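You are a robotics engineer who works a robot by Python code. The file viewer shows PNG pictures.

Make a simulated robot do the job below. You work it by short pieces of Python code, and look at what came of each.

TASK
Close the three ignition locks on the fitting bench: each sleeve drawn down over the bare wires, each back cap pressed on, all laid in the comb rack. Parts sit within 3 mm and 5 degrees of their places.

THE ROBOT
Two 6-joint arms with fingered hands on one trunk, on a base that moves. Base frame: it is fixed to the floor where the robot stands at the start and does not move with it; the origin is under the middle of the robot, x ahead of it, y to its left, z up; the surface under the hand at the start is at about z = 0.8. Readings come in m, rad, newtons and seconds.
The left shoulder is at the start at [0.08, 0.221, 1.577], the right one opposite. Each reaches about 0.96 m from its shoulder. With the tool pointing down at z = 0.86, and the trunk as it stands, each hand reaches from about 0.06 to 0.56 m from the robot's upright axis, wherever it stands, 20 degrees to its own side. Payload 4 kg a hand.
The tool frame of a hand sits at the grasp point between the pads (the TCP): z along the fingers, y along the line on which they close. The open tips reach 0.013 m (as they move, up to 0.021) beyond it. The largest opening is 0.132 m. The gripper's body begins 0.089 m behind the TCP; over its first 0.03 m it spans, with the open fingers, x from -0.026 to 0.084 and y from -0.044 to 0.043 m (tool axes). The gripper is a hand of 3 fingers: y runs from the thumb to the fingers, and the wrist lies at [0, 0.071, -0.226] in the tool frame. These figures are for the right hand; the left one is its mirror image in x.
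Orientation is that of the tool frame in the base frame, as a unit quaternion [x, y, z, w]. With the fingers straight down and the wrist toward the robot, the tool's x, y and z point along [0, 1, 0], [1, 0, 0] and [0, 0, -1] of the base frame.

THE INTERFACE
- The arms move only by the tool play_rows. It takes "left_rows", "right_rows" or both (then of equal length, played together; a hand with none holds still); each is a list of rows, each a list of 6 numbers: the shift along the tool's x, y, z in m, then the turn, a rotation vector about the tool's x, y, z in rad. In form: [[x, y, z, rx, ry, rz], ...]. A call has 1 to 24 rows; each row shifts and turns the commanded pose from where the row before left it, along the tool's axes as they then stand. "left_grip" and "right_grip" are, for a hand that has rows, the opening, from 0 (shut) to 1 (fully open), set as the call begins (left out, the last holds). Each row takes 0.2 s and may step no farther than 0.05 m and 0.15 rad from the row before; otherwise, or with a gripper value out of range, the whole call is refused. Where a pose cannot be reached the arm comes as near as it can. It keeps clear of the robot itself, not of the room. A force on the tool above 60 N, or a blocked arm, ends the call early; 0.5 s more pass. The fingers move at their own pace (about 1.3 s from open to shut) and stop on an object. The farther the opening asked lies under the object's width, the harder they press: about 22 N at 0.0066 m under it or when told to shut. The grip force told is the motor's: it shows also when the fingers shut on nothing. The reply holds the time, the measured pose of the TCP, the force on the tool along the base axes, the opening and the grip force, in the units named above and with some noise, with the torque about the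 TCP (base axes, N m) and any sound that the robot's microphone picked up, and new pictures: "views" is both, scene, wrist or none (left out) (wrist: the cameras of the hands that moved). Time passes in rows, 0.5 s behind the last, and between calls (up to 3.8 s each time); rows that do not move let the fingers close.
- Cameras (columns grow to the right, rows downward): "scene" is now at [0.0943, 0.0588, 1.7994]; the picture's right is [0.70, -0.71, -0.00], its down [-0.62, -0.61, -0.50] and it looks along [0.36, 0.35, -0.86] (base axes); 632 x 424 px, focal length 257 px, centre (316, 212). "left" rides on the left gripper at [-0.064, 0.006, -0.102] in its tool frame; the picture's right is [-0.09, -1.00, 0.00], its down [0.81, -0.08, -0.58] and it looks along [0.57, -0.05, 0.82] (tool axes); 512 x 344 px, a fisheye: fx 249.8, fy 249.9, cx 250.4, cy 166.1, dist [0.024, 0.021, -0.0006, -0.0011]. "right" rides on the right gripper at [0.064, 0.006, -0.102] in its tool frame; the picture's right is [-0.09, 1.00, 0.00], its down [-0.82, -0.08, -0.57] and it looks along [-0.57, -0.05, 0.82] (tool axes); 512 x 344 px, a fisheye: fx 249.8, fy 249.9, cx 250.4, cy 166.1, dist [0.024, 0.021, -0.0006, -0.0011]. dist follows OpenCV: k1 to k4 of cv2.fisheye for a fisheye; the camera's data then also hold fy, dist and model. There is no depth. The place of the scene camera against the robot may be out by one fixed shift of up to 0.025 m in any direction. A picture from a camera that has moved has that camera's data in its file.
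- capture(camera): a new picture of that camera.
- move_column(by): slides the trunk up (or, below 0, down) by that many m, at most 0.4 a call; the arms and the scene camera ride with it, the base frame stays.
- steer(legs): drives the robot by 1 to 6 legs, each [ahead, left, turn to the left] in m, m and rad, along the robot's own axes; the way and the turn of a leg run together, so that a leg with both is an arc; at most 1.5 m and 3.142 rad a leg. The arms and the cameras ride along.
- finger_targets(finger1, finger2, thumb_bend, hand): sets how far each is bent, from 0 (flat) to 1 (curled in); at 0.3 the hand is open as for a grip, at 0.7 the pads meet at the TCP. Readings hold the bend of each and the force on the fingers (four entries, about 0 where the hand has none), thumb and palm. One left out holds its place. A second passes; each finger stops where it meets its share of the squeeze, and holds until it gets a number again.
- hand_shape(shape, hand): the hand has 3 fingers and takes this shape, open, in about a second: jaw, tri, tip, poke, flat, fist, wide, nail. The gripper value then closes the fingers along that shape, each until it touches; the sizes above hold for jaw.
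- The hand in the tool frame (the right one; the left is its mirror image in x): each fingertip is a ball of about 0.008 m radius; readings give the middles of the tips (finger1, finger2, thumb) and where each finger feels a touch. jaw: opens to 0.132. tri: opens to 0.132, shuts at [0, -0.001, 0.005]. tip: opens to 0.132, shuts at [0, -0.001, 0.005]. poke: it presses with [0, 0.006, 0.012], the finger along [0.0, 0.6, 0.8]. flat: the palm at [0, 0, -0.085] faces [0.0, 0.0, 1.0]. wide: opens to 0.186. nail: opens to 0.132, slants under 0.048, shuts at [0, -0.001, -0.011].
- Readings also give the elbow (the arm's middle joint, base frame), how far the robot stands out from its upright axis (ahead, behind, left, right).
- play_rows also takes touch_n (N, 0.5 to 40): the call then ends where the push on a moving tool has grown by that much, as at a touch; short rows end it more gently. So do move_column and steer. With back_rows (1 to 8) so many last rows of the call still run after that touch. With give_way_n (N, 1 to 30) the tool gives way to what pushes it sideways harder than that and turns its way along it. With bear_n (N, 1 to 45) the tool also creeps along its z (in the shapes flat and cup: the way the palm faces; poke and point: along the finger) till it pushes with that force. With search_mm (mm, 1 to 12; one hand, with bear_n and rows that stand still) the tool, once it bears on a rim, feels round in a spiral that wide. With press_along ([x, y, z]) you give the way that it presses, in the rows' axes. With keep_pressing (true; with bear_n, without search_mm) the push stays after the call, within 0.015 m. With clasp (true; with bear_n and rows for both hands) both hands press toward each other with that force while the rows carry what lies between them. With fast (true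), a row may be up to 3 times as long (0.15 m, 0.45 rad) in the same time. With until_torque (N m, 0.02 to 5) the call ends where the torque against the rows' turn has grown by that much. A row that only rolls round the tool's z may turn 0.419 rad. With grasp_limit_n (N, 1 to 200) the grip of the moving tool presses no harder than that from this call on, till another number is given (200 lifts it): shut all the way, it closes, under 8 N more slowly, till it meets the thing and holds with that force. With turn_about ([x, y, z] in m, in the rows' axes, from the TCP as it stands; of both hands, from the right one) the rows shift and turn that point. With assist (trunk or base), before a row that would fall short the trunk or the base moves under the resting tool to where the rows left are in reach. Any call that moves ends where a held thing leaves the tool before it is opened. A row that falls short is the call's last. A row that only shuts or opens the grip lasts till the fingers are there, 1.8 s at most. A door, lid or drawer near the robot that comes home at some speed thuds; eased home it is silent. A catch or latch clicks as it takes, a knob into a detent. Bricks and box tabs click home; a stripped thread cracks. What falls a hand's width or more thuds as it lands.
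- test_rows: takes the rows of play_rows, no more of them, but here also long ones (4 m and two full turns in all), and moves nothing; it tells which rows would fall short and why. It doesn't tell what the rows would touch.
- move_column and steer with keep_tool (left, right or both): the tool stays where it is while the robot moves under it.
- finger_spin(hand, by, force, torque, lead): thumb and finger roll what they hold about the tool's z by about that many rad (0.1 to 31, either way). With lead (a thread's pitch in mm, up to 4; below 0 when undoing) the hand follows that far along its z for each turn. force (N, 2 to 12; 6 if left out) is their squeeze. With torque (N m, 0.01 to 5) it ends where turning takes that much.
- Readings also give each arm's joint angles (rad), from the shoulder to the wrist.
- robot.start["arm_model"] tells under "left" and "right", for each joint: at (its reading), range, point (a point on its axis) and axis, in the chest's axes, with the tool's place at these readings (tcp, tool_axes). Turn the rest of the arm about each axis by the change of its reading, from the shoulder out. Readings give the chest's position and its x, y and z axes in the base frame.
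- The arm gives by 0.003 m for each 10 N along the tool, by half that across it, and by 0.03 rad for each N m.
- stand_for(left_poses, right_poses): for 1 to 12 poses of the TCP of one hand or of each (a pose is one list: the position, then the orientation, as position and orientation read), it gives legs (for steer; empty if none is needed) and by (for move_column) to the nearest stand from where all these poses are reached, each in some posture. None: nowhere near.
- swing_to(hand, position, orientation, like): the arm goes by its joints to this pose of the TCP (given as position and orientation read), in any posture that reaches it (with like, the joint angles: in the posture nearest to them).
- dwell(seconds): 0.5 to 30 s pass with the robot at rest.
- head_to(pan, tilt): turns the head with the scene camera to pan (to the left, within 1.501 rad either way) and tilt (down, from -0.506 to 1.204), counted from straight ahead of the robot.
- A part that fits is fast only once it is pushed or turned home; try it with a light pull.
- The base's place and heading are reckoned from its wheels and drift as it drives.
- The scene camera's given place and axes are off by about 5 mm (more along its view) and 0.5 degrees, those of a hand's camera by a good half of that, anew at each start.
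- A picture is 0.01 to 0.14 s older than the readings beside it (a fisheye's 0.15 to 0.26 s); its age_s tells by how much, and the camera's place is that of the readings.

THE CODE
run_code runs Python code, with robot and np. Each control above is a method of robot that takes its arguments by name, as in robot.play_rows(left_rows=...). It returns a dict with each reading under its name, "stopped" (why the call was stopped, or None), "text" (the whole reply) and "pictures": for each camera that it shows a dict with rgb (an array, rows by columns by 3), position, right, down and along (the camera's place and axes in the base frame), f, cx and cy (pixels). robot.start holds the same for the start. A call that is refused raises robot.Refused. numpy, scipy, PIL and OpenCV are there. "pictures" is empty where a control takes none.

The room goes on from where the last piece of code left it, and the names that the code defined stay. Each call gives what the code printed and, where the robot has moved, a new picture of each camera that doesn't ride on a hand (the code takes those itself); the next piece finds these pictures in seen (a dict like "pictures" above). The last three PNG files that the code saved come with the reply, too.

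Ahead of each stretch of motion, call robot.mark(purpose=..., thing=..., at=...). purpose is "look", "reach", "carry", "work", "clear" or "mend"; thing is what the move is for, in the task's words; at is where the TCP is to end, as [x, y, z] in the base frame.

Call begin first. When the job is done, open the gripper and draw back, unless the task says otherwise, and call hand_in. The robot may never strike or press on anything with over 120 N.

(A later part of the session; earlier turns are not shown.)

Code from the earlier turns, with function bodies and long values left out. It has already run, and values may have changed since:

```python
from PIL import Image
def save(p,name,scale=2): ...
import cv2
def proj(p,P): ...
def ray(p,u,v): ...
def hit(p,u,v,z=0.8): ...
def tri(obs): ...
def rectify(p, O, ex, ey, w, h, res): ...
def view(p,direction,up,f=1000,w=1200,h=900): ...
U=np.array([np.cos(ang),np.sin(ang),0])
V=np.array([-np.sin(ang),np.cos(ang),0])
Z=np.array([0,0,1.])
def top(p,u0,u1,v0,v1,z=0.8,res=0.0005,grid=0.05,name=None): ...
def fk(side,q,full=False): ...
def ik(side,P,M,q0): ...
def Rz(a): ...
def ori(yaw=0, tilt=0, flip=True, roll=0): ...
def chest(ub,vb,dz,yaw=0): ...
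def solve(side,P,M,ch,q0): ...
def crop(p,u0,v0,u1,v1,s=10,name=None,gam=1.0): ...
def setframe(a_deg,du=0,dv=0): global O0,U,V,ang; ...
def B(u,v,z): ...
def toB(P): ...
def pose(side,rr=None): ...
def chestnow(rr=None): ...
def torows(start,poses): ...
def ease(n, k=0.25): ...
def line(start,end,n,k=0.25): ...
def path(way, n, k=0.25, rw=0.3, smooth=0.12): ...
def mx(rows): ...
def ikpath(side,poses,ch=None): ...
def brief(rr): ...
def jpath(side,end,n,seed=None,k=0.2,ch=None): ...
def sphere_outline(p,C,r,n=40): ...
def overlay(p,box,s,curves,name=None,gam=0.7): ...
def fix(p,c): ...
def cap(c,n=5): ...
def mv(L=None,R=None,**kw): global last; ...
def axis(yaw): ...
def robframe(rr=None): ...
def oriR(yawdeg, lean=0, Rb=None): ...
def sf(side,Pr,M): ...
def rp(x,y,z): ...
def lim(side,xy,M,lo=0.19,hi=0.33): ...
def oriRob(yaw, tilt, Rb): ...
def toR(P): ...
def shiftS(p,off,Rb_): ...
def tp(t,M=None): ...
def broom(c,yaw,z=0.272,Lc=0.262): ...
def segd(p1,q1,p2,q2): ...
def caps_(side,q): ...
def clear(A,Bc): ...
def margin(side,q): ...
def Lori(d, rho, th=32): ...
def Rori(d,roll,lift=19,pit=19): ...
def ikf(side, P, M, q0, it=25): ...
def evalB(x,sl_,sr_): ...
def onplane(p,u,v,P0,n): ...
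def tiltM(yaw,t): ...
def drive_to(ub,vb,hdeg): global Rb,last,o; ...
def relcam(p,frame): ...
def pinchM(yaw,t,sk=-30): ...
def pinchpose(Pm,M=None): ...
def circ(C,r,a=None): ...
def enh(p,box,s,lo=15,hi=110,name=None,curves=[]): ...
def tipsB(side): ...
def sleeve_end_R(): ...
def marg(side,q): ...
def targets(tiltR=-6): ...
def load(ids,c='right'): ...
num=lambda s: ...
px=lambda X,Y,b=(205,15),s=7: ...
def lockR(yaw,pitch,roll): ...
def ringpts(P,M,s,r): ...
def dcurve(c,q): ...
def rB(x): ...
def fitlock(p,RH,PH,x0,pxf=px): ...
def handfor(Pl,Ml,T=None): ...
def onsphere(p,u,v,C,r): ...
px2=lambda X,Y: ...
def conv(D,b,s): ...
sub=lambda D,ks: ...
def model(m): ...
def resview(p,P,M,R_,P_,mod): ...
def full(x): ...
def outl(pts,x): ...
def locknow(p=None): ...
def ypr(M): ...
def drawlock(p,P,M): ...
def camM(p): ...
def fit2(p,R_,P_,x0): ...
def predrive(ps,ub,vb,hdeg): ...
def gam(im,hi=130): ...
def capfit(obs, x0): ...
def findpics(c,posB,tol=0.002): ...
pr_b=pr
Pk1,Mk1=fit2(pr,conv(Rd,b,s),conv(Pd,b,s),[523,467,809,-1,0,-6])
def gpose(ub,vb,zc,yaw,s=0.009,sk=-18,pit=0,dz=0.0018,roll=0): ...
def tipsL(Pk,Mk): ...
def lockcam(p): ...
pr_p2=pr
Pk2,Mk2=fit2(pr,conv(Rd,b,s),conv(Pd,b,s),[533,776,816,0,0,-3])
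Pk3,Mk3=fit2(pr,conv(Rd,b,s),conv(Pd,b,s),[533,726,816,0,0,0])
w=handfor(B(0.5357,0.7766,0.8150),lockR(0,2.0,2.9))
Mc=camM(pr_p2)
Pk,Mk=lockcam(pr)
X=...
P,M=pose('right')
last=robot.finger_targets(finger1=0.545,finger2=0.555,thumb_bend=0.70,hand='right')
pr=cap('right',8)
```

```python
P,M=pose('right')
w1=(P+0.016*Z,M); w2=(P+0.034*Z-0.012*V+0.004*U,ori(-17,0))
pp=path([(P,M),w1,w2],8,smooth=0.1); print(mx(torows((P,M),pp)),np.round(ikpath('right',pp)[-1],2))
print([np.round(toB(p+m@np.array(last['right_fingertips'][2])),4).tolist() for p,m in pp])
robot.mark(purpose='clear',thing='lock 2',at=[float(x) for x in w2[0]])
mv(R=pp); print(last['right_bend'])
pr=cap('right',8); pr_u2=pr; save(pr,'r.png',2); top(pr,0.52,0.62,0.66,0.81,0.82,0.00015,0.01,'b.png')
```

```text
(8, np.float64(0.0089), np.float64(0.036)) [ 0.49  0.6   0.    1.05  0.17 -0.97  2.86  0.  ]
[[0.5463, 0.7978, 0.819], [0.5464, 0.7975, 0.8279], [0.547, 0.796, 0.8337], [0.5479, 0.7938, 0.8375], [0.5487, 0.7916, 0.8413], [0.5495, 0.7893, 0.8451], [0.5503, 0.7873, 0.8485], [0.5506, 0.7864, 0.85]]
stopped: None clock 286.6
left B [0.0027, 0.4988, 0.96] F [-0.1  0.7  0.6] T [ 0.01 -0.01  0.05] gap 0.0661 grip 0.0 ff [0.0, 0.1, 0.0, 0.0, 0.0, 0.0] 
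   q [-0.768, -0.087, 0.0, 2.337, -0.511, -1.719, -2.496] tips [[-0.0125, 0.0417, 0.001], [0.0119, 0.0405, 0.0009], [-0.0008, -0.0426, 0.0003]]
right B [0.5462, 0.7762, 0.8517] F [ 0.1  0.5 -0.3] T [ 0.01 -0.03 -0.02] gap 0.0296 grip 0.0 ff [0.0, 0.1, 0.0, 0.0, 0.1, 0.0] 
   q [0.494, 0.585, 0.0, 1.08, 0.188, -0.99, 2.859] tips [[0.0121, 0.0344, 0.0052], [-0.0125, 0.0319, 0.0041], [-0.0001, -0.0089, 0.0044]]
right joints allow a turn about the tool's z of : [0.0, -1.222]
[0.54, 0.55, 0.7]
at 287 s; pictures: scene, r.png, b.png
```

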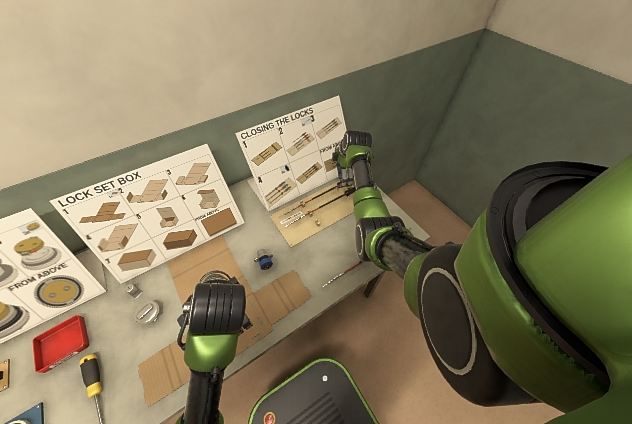

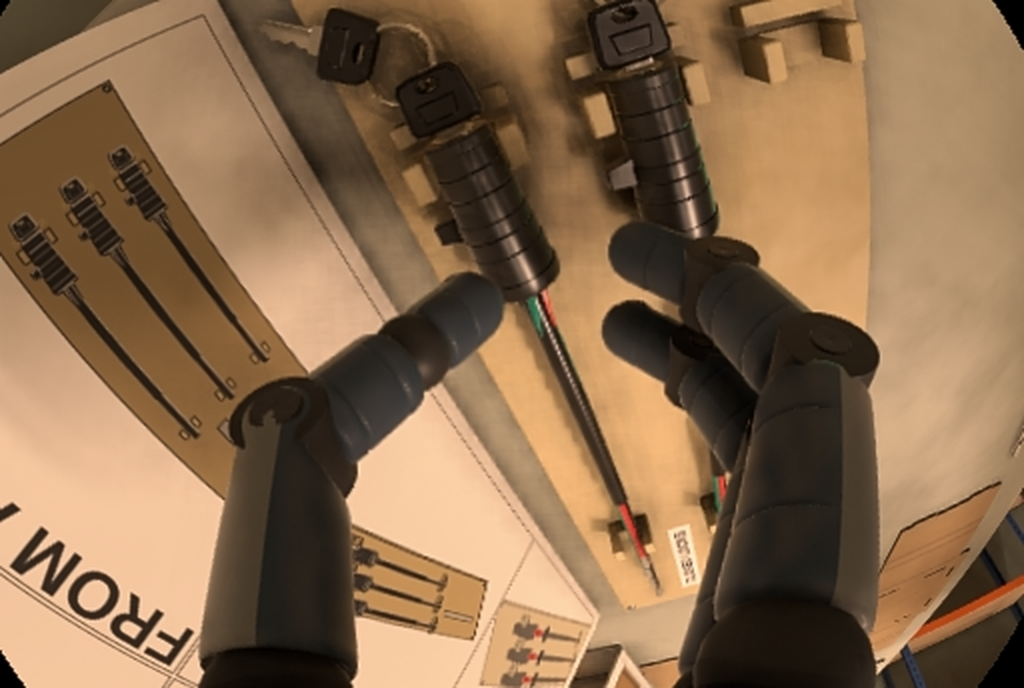

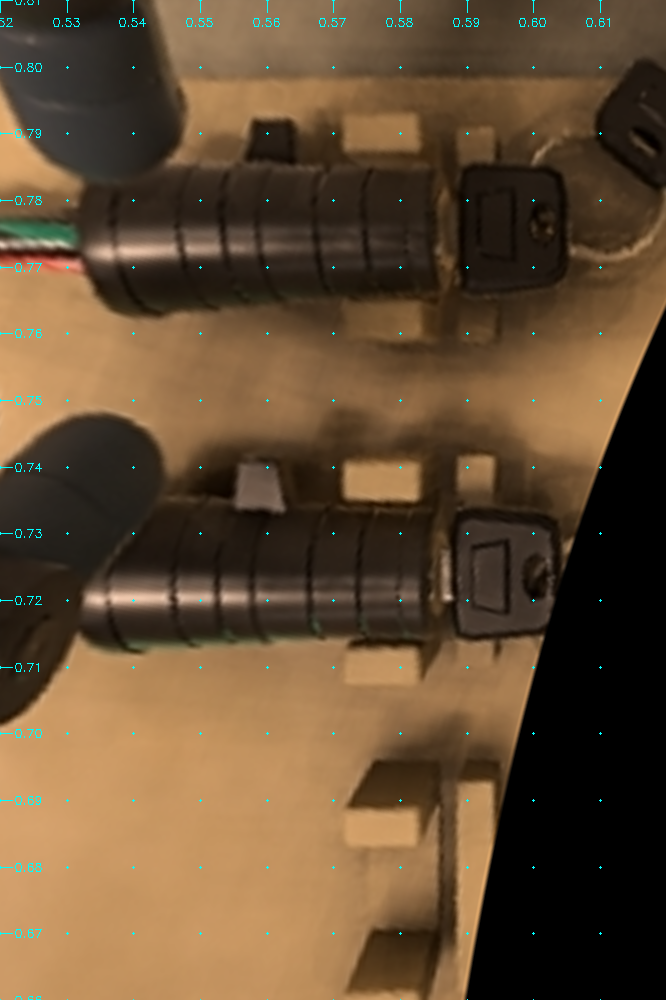

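```python
enh(pr,(190,25,290,160),8,5,110,'a.png'); enh(pr,(275,0,370,125),9,5,140,'b.png'); enh(pr_b,(10,40,100,160),10,5,130,'c.png')
```

```text
at 287 s; pictures: a.png, b.png, c.png
```

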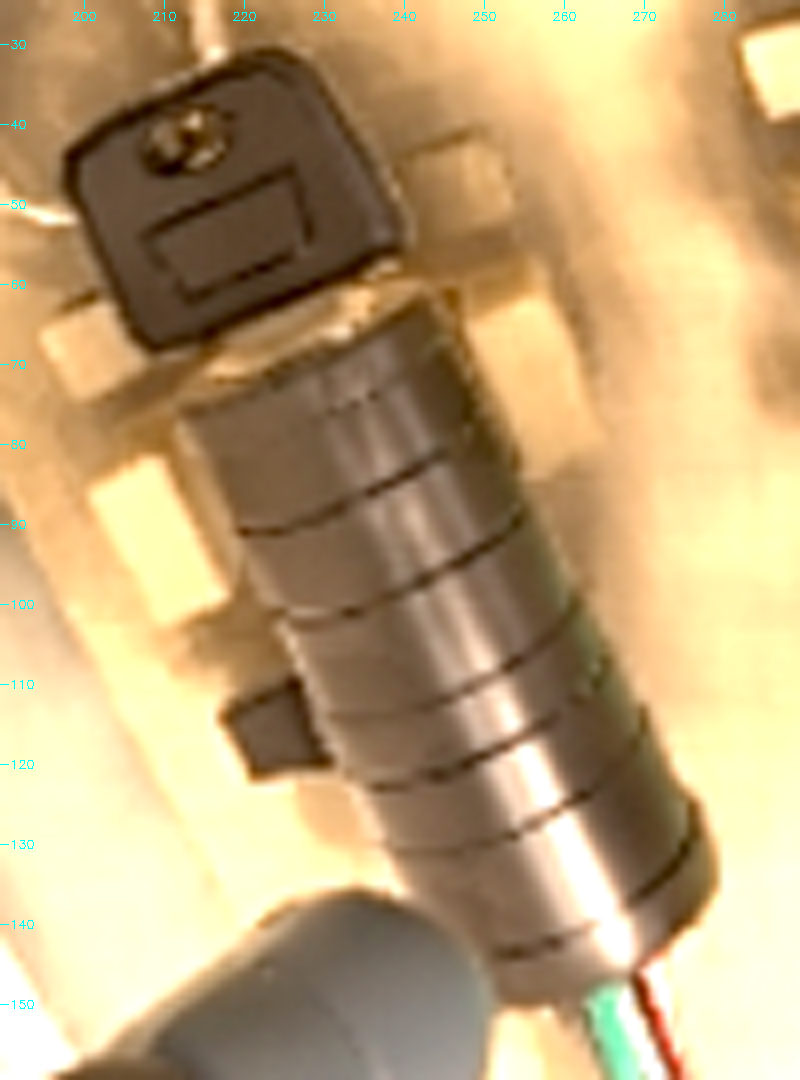

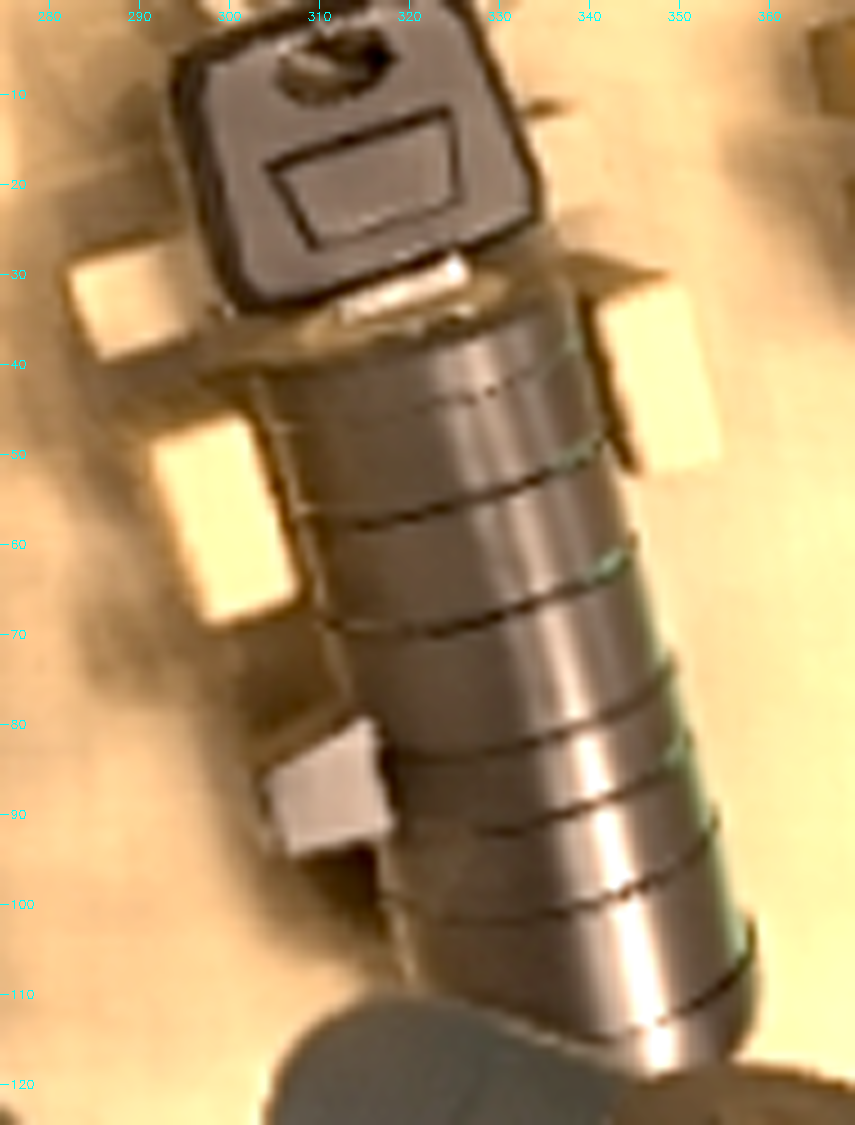

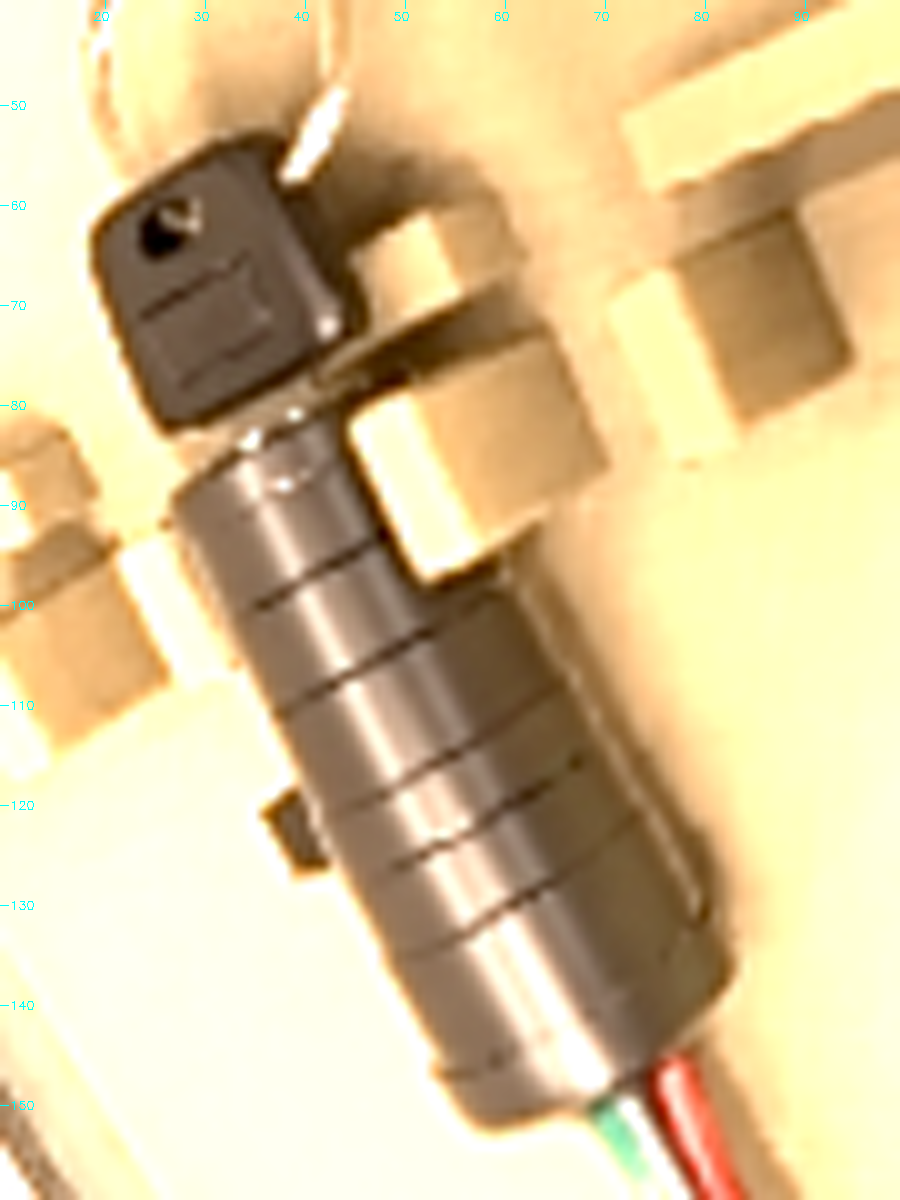

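```python
b=(190,25);s=8
Rd={'rear':[(520,1003),(570,1003),(640,968),(695,925),(716,885)],'rim':[(505,953),(560,944),(640,900),(680,860),(695,825)],'g4':[(400,852),(460,854),(530,828),(590,795),(640,735)],'g3':[(375,788),(440,776),(510,745),(570,708)],'g2':[(335,716),(400,714),(470,687),(540,645),(575,605)],'g1':[(300,623),(350,615),(420,583),(480,547),(520,518)],'g0':[(245,530),(300,525),(370,493),(440,455)],'front':[(185,412),(250,392),(330,358),(400,318)]}
Pd={'t1':(140,238),'t2':(295,172),'t3':(182,302),'t4':(312,245),'lro':(253,780),'lfo':(221,720)}
F2=fit2(pr,conv(Rd,b,s),conv(Pd,b,s),[535,776,815,0,-1,-3])
fit2(pr,conv(Rd,b,s),conv({k:v for k,v in Pd.items() if k[0]=='t'},b,s),[535,776,815,0,-1,-3])
b=(275,0);s=9
Rd={'rear':[(745,1035),(757,995)],'rim':[(590,1040),(660,1020),(720,988),(750,950)],'g4':[(400,905),(470,922),(550,915),(630,892),(705,845)],'g3':[(490,832),(560,817),(630,790),(675,760)],'g2':[(410,758),(480,754),(560,735),(630,705),(668,672)],'g1':[(335,622),(400,632),(470,623),(550,597),(605,570)],'g0':[(320,520),(380,525),(450,507),(520,484),(580,455)],'front':[(260,368),(320,372),(400,355),(480,328),(545,295)]}
Pd={'t1':(268,166),'t2':(450,108),'t3':(315,249),'t4':(461,199),'lro':(290,853),'lfo':(268,788)}
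F3=fit2(pr,conv(Rd,b,s),conv(Pd,b,s),[535,724,815,0,-1,2])
fit2(pr,conv(Rd,b,s),conv({k:v for k,v in Pd.items() if k[0]=='t'},b,s),[535,724,815,0,-1,2])
b=(10,40);s=10
Rd={'rear':[(460,1112),(500,1131),(570,1114),(650,1068),(700,1018),(732,975)],'rim':[(445,1074),(500,1064),(560,1036),(620,1000),(690,932)],'g4':[(410,957),(470,933),(530,897),(600,850),(635,825)],'g3':[(395,869),(460,836),(520,800),(580,762)],'g2':[(345,812),(400,784),(460,750),(550,690)],'g1':[(290,712),(350,676),(420,637),(490,597)],'g0':[(255,608),(310,578),(375,543)],'front':[(178,497),(240,458),(310,420)]}
Pd={'lro':(297,875),'lfo':(262,815)}
F3b=fit2(pr_b,conv(Rd,b,s),conv(Pd,b,s),[535,724,815,0,-1,2])
def keyrect(p,F,h=0.0026,res=0.00008,lo=5,hi=130):
    P,M=F; O=P+M@np.array([0.072,0.015,h]); im=rectify(p,O,-M[:,1],-M[:,0],0.03,0.026,res).astype(float)
    im=(255*np.clip((im-lo)/(hi-lo),0,1)).astype(np.uint8).copy()
    for l in (-0.011,-0.0057,0,0.0057,0.011):
        x=int((0.015-l)/res); cv2.line(im,(x,0),(x,15),(0,255,0),1); cv2.line(im,(x,im.shape[0]-15),(x,im.shape[0]),(0,255,0),1)
    d=M.T@(p['position']-(P+M@np.array([0.06,0,0]))); cv2.putText(im,'%.0f'%np.degrees(np.arctan2(d[1],d[2])),(5,40),0,0.7,(0,255,255),2)
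    return im
ims=[keyrect(pr_b,F3b),keyrect(pr,F3),keyrect(pr,F2),keyrect(pr_b,(Pk1,Mk1)),keyrect(pr_p2,(Pk3,Mk3)),keyrect(pr_p2,(Pk2,Mk2))]
Image.fromarray(np.vstack([np.hstack(ims[:3]),np.hstack(ims[3:])])).save('a.png')
```

```text
fit [536.3 775.  815.1   1.5  -0.9 -12.8] 0.49
fit [536.2 775.  815.2   1.8  -1.3  -6.7] 0.48
fit [535.4 723.  814.   -0.1  -0.3   5.9] 0.32
fit [535.4 723.  814.   -0.1  -0.4   5.4] 0.29
fit [535.4 723.8 817.2   0.1  -0.8  -2. ] 0.58
at 287 s; pictures: a.png
```

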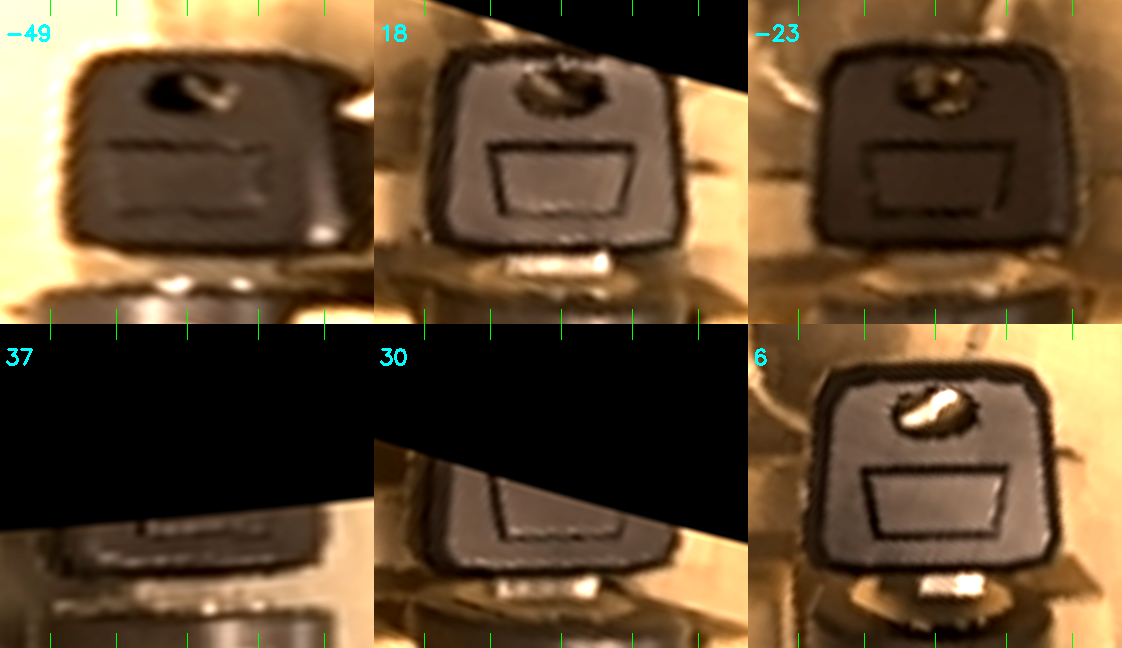

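```python
g1=gpose(0.5217,0.4682,0.8102,-3.0,s=0.009,pit=-2,dz=0.002,roll=0)
hov=(g1[0]+0.03*Z,g1[1]); w0=pose('right')
m1=(B(0.545,0.73,0.875),w0[1]); m2=(hov[0]+0.05*V+0.03*Z,hov[1])
pp=path([w0,m1,m2,hov],16,smooth=0.15); print(mx(torows(w0,pp))); q=ikpath('right',pp); print(np.round(q[::5],2), q[:,-1].max())
robot.mark(purpose='reach',thing='lock 1',at=[float(x) for x in hov[0]])
mv(R=pp,right_grip=0.29); print(last['right_bend'])
pr=cap('right',8); pr_h1=pr; save(pr,'r.png',2); enh(pr,(190,15,290,160),8,5,130,'a.png',drawlock(pr,Pk1,Mk1)[:1])
```

```text
(16, np.float64(0.0245), np.float64(0.009))
[[ 0.49  0.57  0.    1.1   0.18 -1.    2.86  0.  ]
 [ 0.58  0.32  0.    1.56  0.22 -1.22  2.83  0.  ]
 [ 0.74  0.07  0.    1.9   0.29 -1.34  2.75  0.  ]
 [ 0.9  -0.09  0.    1.99  0.39 -1.32  2.59  0.  ]] 1.1684387239360178e-09
stopped: None clock 290.3
left B [0.0024, 0.499, 0.9599] F [-0.2 -0.8 -0.3] T [-0.07 -0.02 -0.01] gap 0.0661 grip 0.2 ff [0.1, 0.0, 0.1, 0.1, 0.2, 0.1] 
   q [-0.764, -0.086, 0.0, 2.334, -0.508, -1.719, -2.498] tips [[-0.0125, 0.0417, 0.001], [0.0119, 0.0405, 0.0009], [-0.0008, -0.0426, 0.0003]]
right B [0.5264, 0.4697, 0.8488] F [ 0.7  0.4 -0.1] T [ 0.03 -0.    0.02] gap 0.0375 grip 0.2 ff [0.0, 0.0, 0.0, 0.0, 0.0, 0.0] 
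   q [0.911, -0.089, 0.0, 1.991, 0.387, -1.332, 2.587] tips [[0.0123, 0.0272, 0.0046], [-0.0124, 0.0265, 0.005], [0.0001, -0.0279, 0.0036]]
right joints allow a turn about the tool's z of : [0.349, -1.222]
[0.58, 0.58, 0.59]
at 290 s; pictures: scene, r.png, a.png
```

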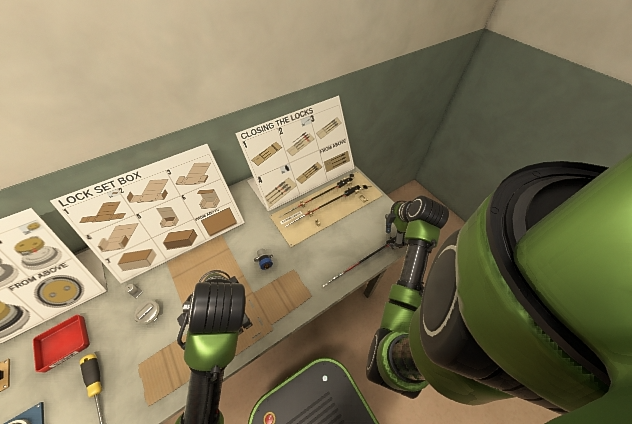

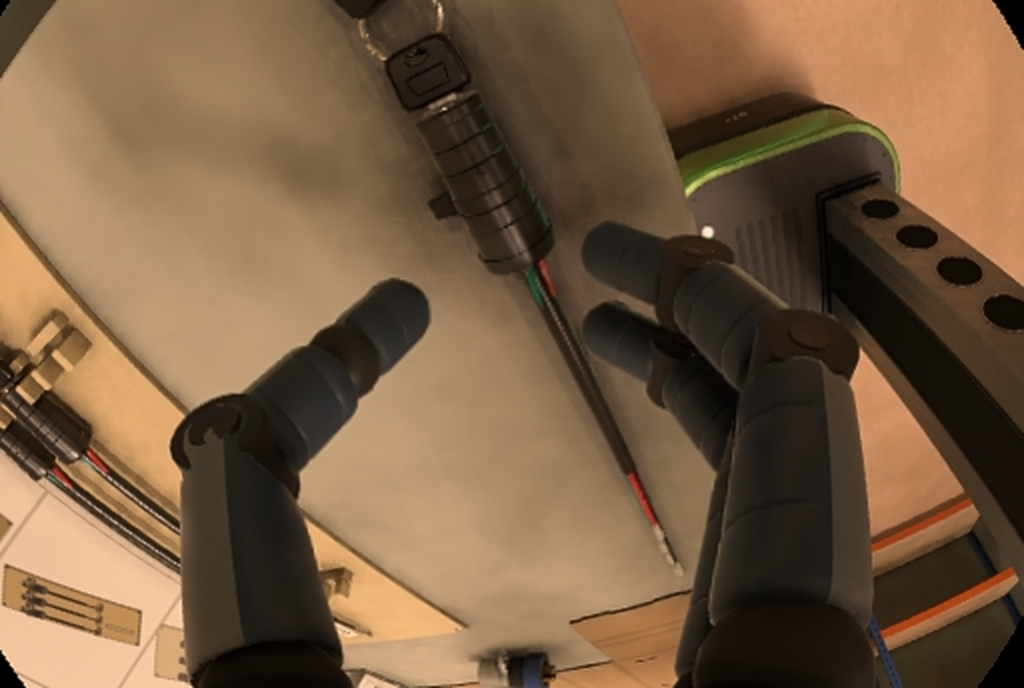

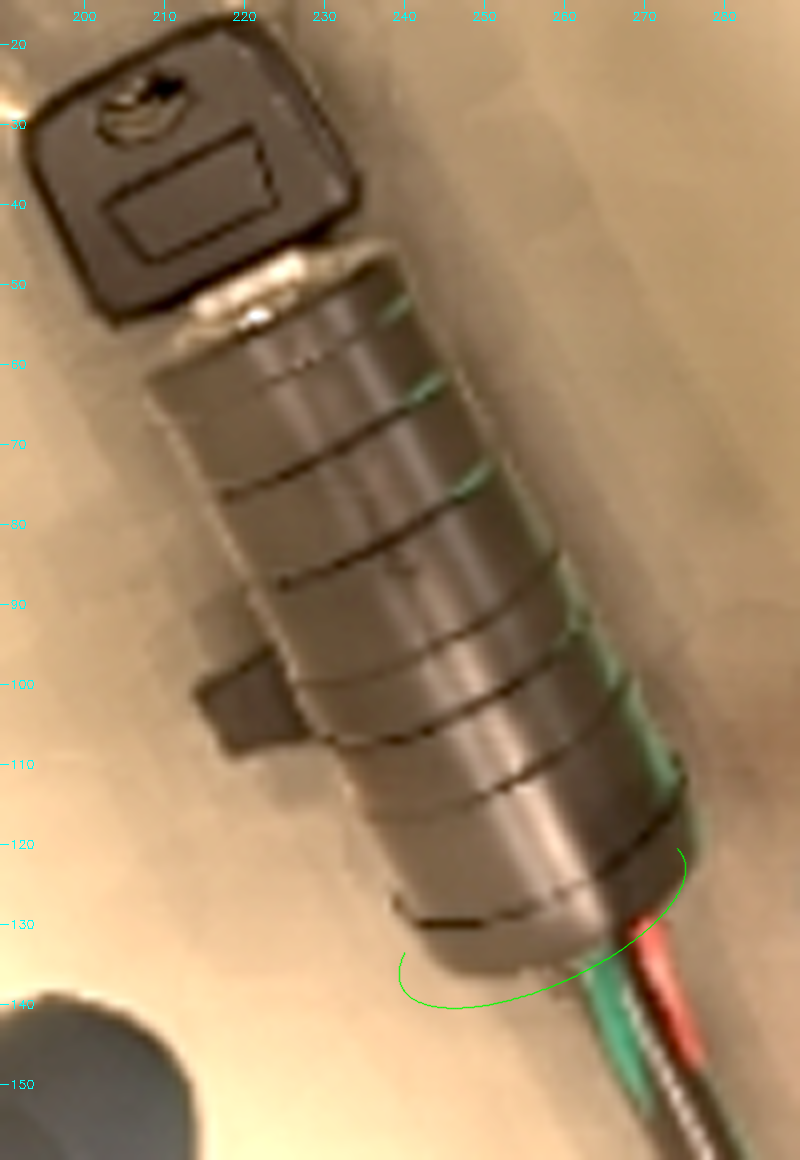

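```python
b=(190,15);s=8
Rd={'rear':[(435,957),(480,975),(540,971),(640,920),(680,885),(700,845)],'rim':[(415,922),(470,924),(540,905),(600,875),(650,835),(683,800)],'g4':[(385,817),(450,810),(520,782),(580,742),(625,690)],'g3':[(335,740),(400,741),(460,717),(520,682),(565,645)],'g2':[(315,686),(380,674),(440,647),(500,607),(545,568)],'g1':[(280,587),(340,568),(400,536),(460,497)],'g0':[(225,496),(290,476),(350,444),(410,407)],'front':[(150,380),(220,353),(290,315),(370,268)]}
Pd={'t1':(101,208),'t2':(252,127),'t3':(148,265),'t4':(279,203),'lro':(230,757),'lfo':(195,695)}
Pk1,Mk1=fit2(pr,conv(Rd,b,s),conv(Pd,b,s),[522,468,810,-3,-2,-3])
fit2(pr,conv(Rd,b,s),conv({k:v for k,v in Pd.items() if k[0]=='t'},b,s),[522,468,810,-3,-2,-3])
for q,z in [((272,150),0.81),((315.5,237),0.805),((328,262),0.803),((340,287),0.801)]: print(np.round(toB(hit(pr,*q,z)),4))
Image.fromarray(np.hstack([keyrect(pr,(Pk1,Mk1))])).save('a.png')
```

```text
fit [523.7 465.3 808.9  -1.   -0.9  -9.9] 0.49
fit [523.5 465.  808.9  -0.2  -1.7   1.1] 0.46
[0.5033 0.466  0.81  ]
[0.3903 0.468  0.805 ]
[0.3318 0.4684 0.803 ]
[0.2464 0.4691 0.801 ]
at 290 s; pictures: a.png
```

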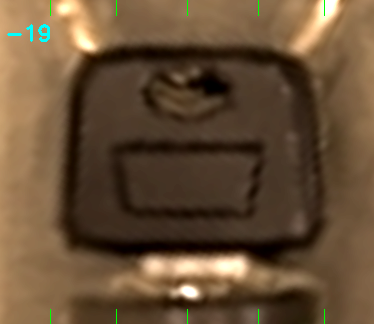

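```python
g1=gpose(0.5236,0.4652,0.8098,-0.6,s=0.009,pit=-1.5,dz=0.002,roll=0)
robot.mark(purpose='reach',thing='lock 1',at=[float(x) for x in g1[0]])
mv(R=line(pose('right'),g1,6),touch_n=3); print(tipsB('right'))
pr=cap('right',8); enh(pr,(180,15,320,190),6,5,130,'a.png',drawlock(pr,Pk1,Mk1))
print(tipsL(Pk1,lockR(-0.6,-1.5,0)))
```

```text
stopped: None clock 292.4
left B [0.0025, 0.4991, 0.9599] F [-0.1 -0.3 -0.6] T [0.01 0.01 0.02] gap 0.0661 grip 0.1 ff [0.1, 0.0, 0.0, 0.0, 0.0, 0.1] 
   q [-0.764, -0.086, 0.0, 2.334, -0.508, -1.719, -2.498] tips [[-0.0125, 0.0417, 0.001], [0.0119, 0.0405, 0.0009], [-0.0008, -0.0426, 0.0003]]
right B [0.527, 0.466, 0.8148] F [ 0.6 -0.3  0.5] T [-0.03 -0.01 -0.02] gap 0.0375 grip 0.0 ff [0.0, 0.0, 0.0, 0.0, 0.0, 0.0] 
   q [0.927, -0.105, 0.0, 1.908, 0.435, -1.262, 2.485] tips [[0.0123, 0.0272, 0.0046], [-0.0124, 0.0265, 0.005], [0.0001, -0.0279, 0.0036]]
right joints allow a turn about the tool's z of : [0.349, -1.222]
[[0.53   0.4363 0.8101]
 [0.5068 0.4448 0.8104]
 [0.5358 0.4925 0.8109]]
[[  6.6 -28.9   1.4]
 [-16.7 -20.7   1.1]
 [ 11.7  27.3   2.4]]
at 292 s; pictures: scene, a.png
```

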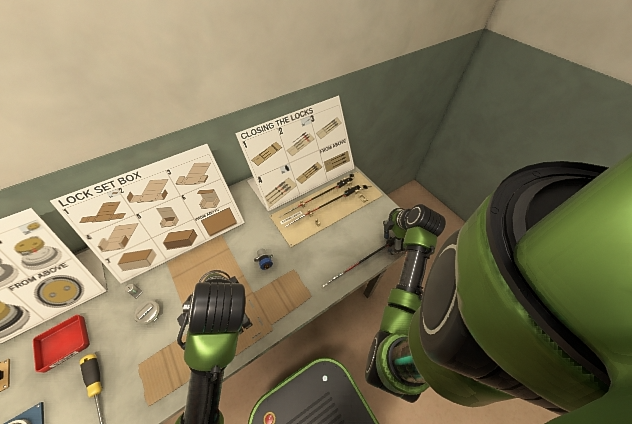

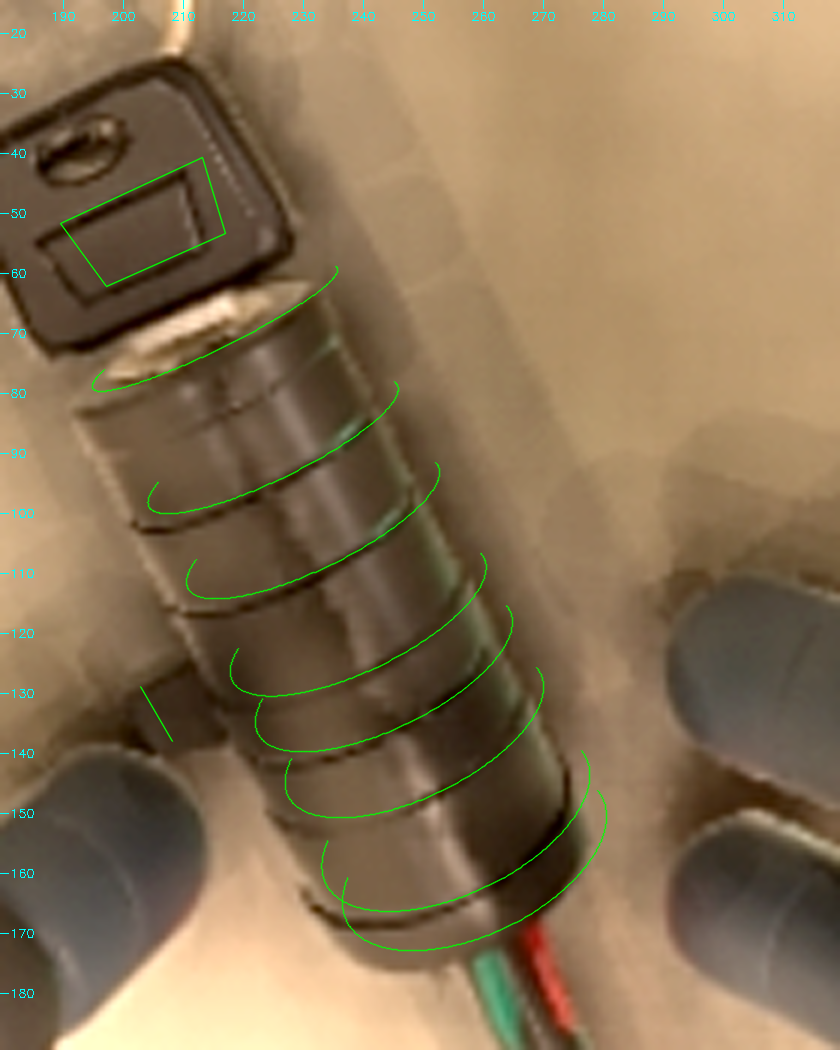

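```python
last=robot.finger_targets(finger1=0.705,thumb_bend=0.626,hand='right'); brief(last); print(last['right_bend'])
import time
for i in range(3): pr=cap('right',8)
enh(pr,(170,15,300,185),7,5,130,'a.png')
```

```text
stopped: None clock 293.8
left B [0.0022, 0.4987, 0.96] F [ 0.1  1.  -0.3] T [-0.01  0.03 -0.01] gap 0.0661 grip 0.1 ff [0.0, 0.0, 0.0, 0.0, 0.0, 0.0] 
   q [-0.764, -0.086, 0.0, 2.334, -0.508, -1.719, -2.498] tips [[-0.0125, 0.0417, 0.001], [0.0119, 0.0405, 0.0009], [-0.0008, -0.0426, 0.0003]]
right B [0.5289, 0.4669, 0.8174] F [ 0.9 -0.7  2. ] T [-0.04 -0.02  0.02] gap 0.0206 grip 5.1 ff [5.7, 0.0, 0.1, 0.1, 3.9, 0.0] 
   q [0.927, -0.105, 0.0, 1.909, 0.433, -1.264, 2.487] tips [[0.0121, 0.0101, 0.0066], [-0.0124, 0.0265, 0.005], [-0.0011, -0.0234, 0.0037]]
left_mean force : [-0.03, 0.16, -0.16]
right_mean force : [-1.02, -0.24, 2.39]
right_touch : [[0.0115, 0.005, 0.0087], None, [0.0031, -0.0179, 0.0051]]
[0.68, 0.58, 0.61]
at 294 s; pictures: scene, a.png
```

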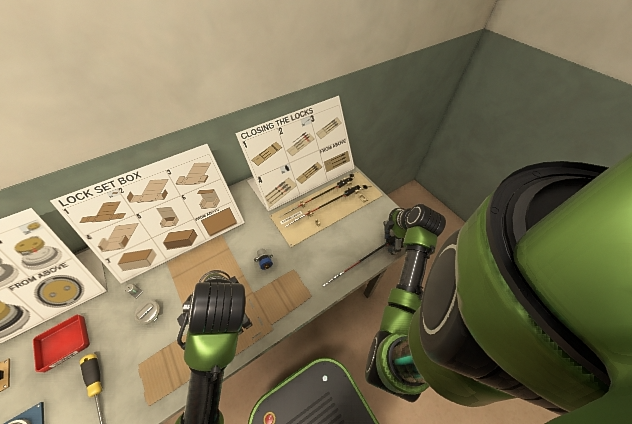

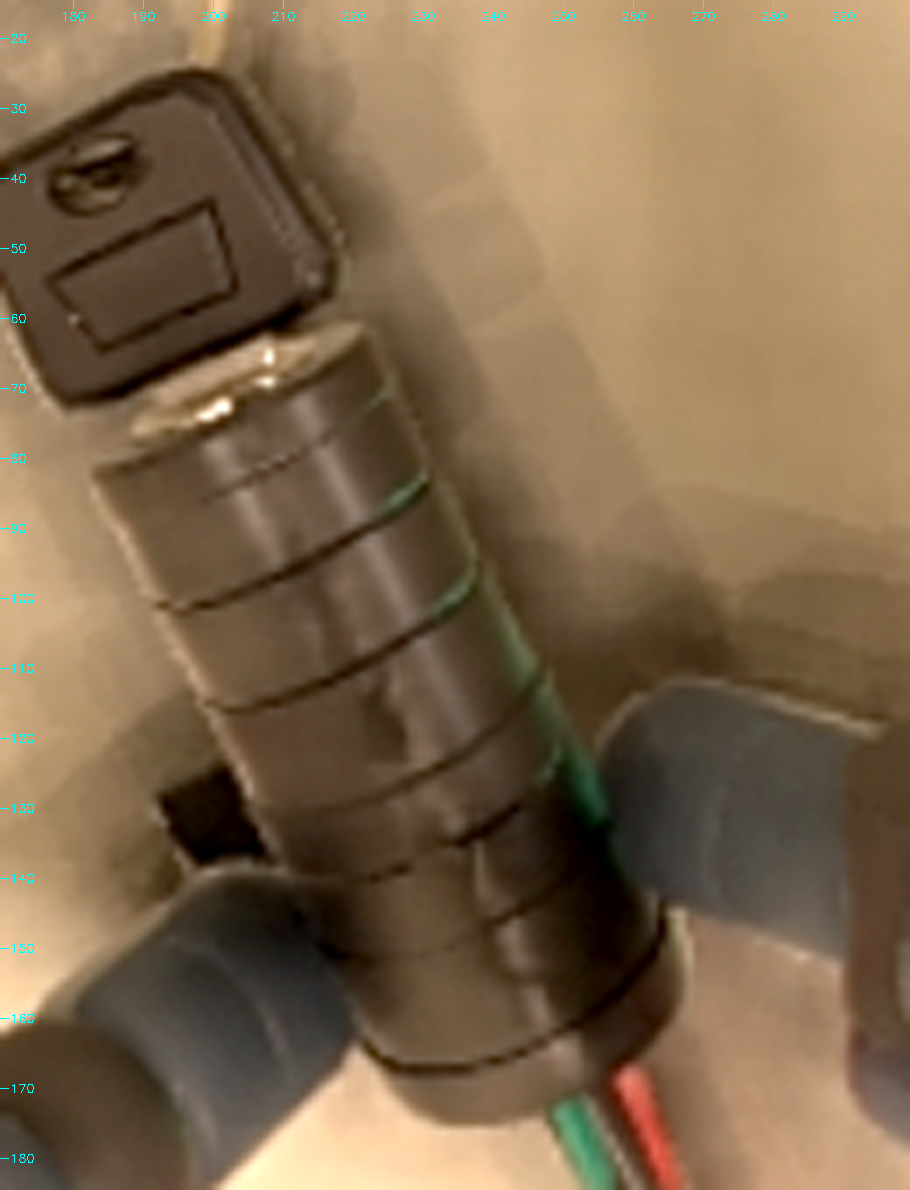

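```python
last=robot.finger_targets(finger1=0.73,hand='right'); brief(last); print(last['right_bend'])
for i in range(2): pr=cap('right',8)
enh(pr,(160,15,290,185),7,5,130,'a.png')
```

```text
stopped: None clock 294.8
left B [0.0023, 0.4989, 0.9599] F [-0.3  0.2  0.9] T [-0.02 -0.01  0.01] gap 0.0661 grip 0.0 ff [0.1, 0.0, 0.0, 0.1, 0.0, 0.0] 
   q [-0.764, -0.086, 0.0, 2.334, -0.508, -1.719, -2.498] tips [[-0.0125, 0.0417, 0.001], [0.0119, 0.0405, 0.0009], [-0.0008, -0.0426, 0.0003]]
right B [0.529, 0.4674, 0.8173] F [ 0.1 -0.2  2. ] T [ 0.02 -0.02 -0.01] gap 0.0195 grip 9.3 ff [9.9, 0.0, 0.1, 0.1, 9.5, 0.0] 
   q [0.927, -0.105, 0.0, 1.909, 0.435, -1.262, 2.487] tips [[0.0121, 0.0101, 0.0066], [-0.0124, 0.0265, 0.005], [-0.0003, -0.0218, 0.0042]]
left_mean force : [-0.05, 0.24, 0.09]
right_mean force : [0.01, -0.26, 2.34]
right_touch : [[0.0111, 0.0062, 0.0073], None, [0.0013, -0.0163, 0.005]]
[0.68, 0.58, 0.63]
at 295 s; pictures: scene, a.png
```

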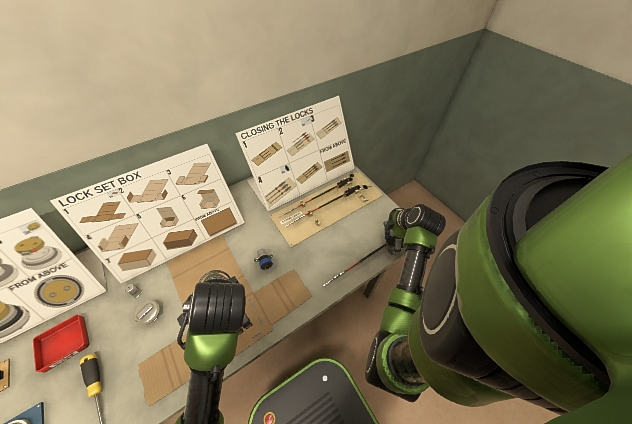

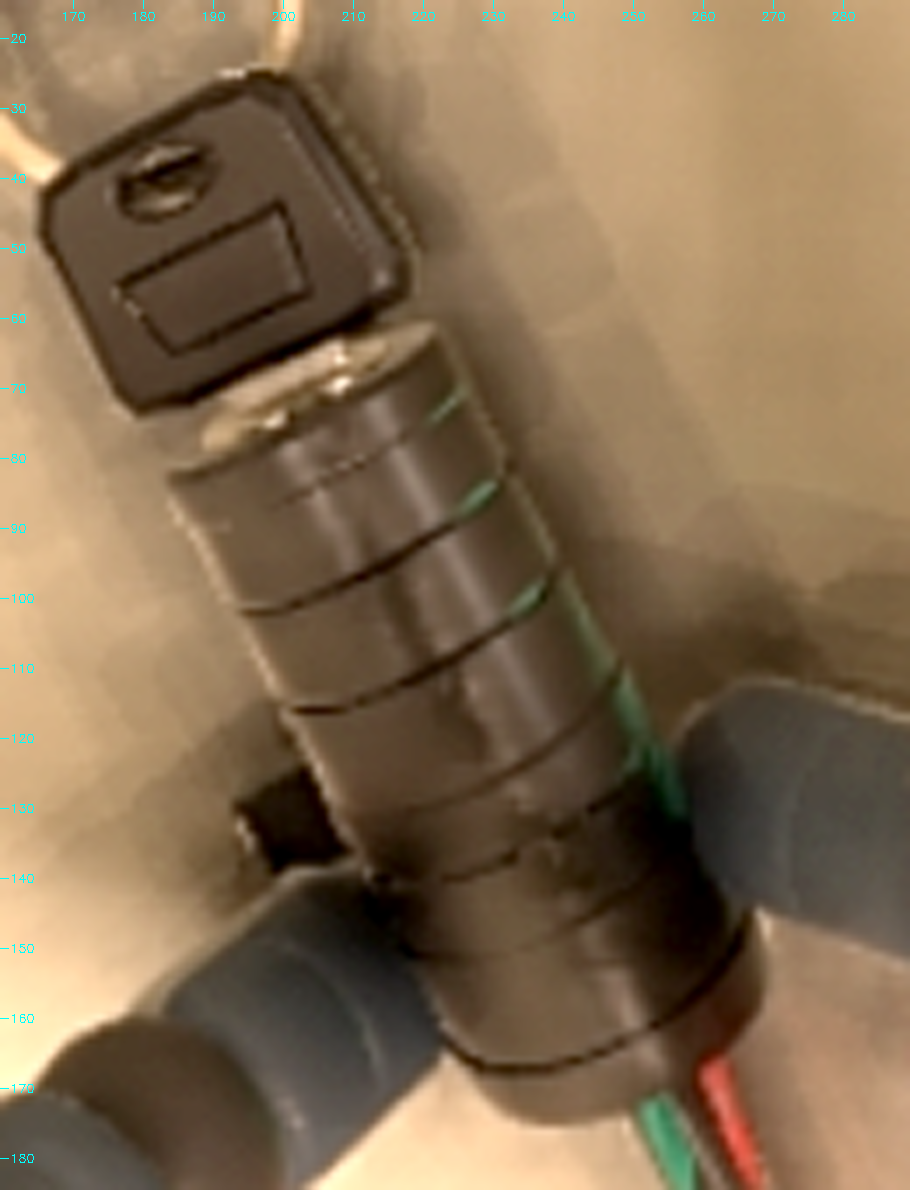

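```python
b=(160,15);s=7
Rd={'rear':[(480,1100),(530,1120),(590,1120),(690,1075),(740,1030),(765,980)],'rim':[(455,1050),(510,1071),(580,1058),(650,1022),(710,972),(745,925)],'g4':[(425,955),(500,955),(570,928),(630,888)],'g3':[(385,882),(450,880),(510,858),(570,827),(620,788)],'g2':[(400,815),(470,792),(540,752),(600,698)],'g1':[(295,710),(350,708),(420,682),(480,648),(535,602)],'g0':[(245,611),(300,606),(370,574),(440,532),(490,493)],'front':[(175,478),(240,462),(310,430),(390,375)]}
Pd={'t1':(115,288),'t2':(281,205),'t3':(174,356),'t4':(309,293),'lro':(277,872),'lfo':(235,805)}
Pk1,Mk1=fit2(pr,conv(Rd,b,s),conv(Pd,b,s),[524,470,810,-1,-2,-10])
Pk1t,Mk1t=fit2(pr,conv(Rd,b,s),conv({k:v for k,v in Pd.items() if k[0]=='t'},b,s),[524,470,810,-1,-2,-10])
pr_g1=pr; print(tipsL(Pk1,lockR(*ypr(Mk1)[:2],0)))
```

```text
fit [523.8 470.3 810.   -0.4  -1.6 -12. ] 0.61
fit [523.9 470.3 810.1  -0.2  -1.4  -5.3] 0.57
[[ 13.4 -16.2   0.8]
 [-14.9 -24.3   2.4]
 [ 11.4  18.    3.2]]
at 295 s; pictures: none, as the robot has not moved
```

```python
Mk1=lockR(-0.3,-1.5,-3.5)
P,M=pose('right'); TL=(M.T@(Pk1-P),M.T@Mk1); Mc=camM(pr); TCk=(Mc.T@(Pk1-pr['position']),Mc.T@Mk1)
w0=pose('right')
w1=handfor(B(0.524,0.472,0.85),lockR(0,-5,-2))
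w2=handfor(B(0.528,0.50,0.895),lockR(0,-9,0))
w3=handfor(B(0.547,0.672,0.893),lockR(0,-9,0))
pp=path([w0,w1,w2,w3],22,smooth=0.08); print(mx(torows(w0,pp))); q=ikpath('right',pp); print(np.round(q[::3],2), q[:,-1].max())
robot.mark(purpose='carry',thing='lock 1',at=[float(x) for x in w3[0]])
mv(R=pp); print(last['right_bend'])
for i in range(2): pr=cap('right',8)
pr_hh1=pr; save(pr,'r.png',2); Pk,Mk=lockcam(pr); print(np.round(toB(Pk),4),ypr(Mk)); enh(pr,(160,15,290,185),7,5,130,'a.png',drawlock(pr,Pk,Mk)[-2:-1])
top(pr,0.22,0.66,0.62,0.82,0.8235,0.0004,0.02,'b.png')
```

```text
(22, np.float64(0.0147), np.float64(0.023))
[[ 0.92 -0.09  0.    1.91  0.43 -1.27  2.5   0.  ]
 [ 0.94 -0.06  0.    1.95  0.47 -1.37  2.53  0.  ]
 [ 0.94  0.01  0.    1.98  0.51 -1.48  2.62  0.  ]
 [ 0.89  0.1   0.    1.93  0.5  -1.48  2.69  0.  ]
 [ 0.81  0.17  0.    1.82  0.46 -1.43  2.74  0.  ]
 [ 0.75  0.26  0.    1.71  0.43 -1.38  2.78  0.  ]
 [ 0.7   0.34  0.    1.59  0.4  -1.32  2.81  0.  ]
 [ 0.68  0.38  0.    1.52  0.39 -1.3   2.82  0.  ]] 1.4016631410037786e-08
stopped: None clock 299.6
left B [0.0026, 0.4989, 0.9599] F [ 0.1  0.3 -0.2] T [-0.01 -0.02  0.02] gap 0.0661 grip 0.0 ff [0.0, 0.0, 0.0, 0.1, 0.0, 0.1] 
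   q [-0.766, -0.087, 0.0, 2.337, -0.51, -1.719, -2.496] tips [[-0.0125, 0.0417, 0.001], [0.0119, 0.0405, 0.0009], [-0.0008, -0.0426, 0.0003]]
right B [0.5523, 0.6671, 0.8977] F [-0.8  0.1 -0.2] T [ 0.   -0.04  0.04] gap 0.0195 grip 8.8 ff [8.7, 0.0, 0.0, 0.0, 8.9, 0.0] 
   q [0.679, 0.37, 0.0, 1.546, 0.393, -1.306, 2.819] tips [[0.0121, 0.0101, 0.0066], [-0.0124, 0.0265, 0.005], [0.0, -0.0215, 0.0053]]
right_touch : [[0.0104, 0.0048, 0.0072], None, [0.0015, -0.0161, 0.0051]]
right joints allow a turn about the tool's z of : [0.175, -1.571]
[0.68, 0.58, 0.63]
[0.5471 0.6723 0.8923] [ 0.1 -8.8 -0.2]
at 300 s; pictures: scene, r.png, a.png, b.png
```

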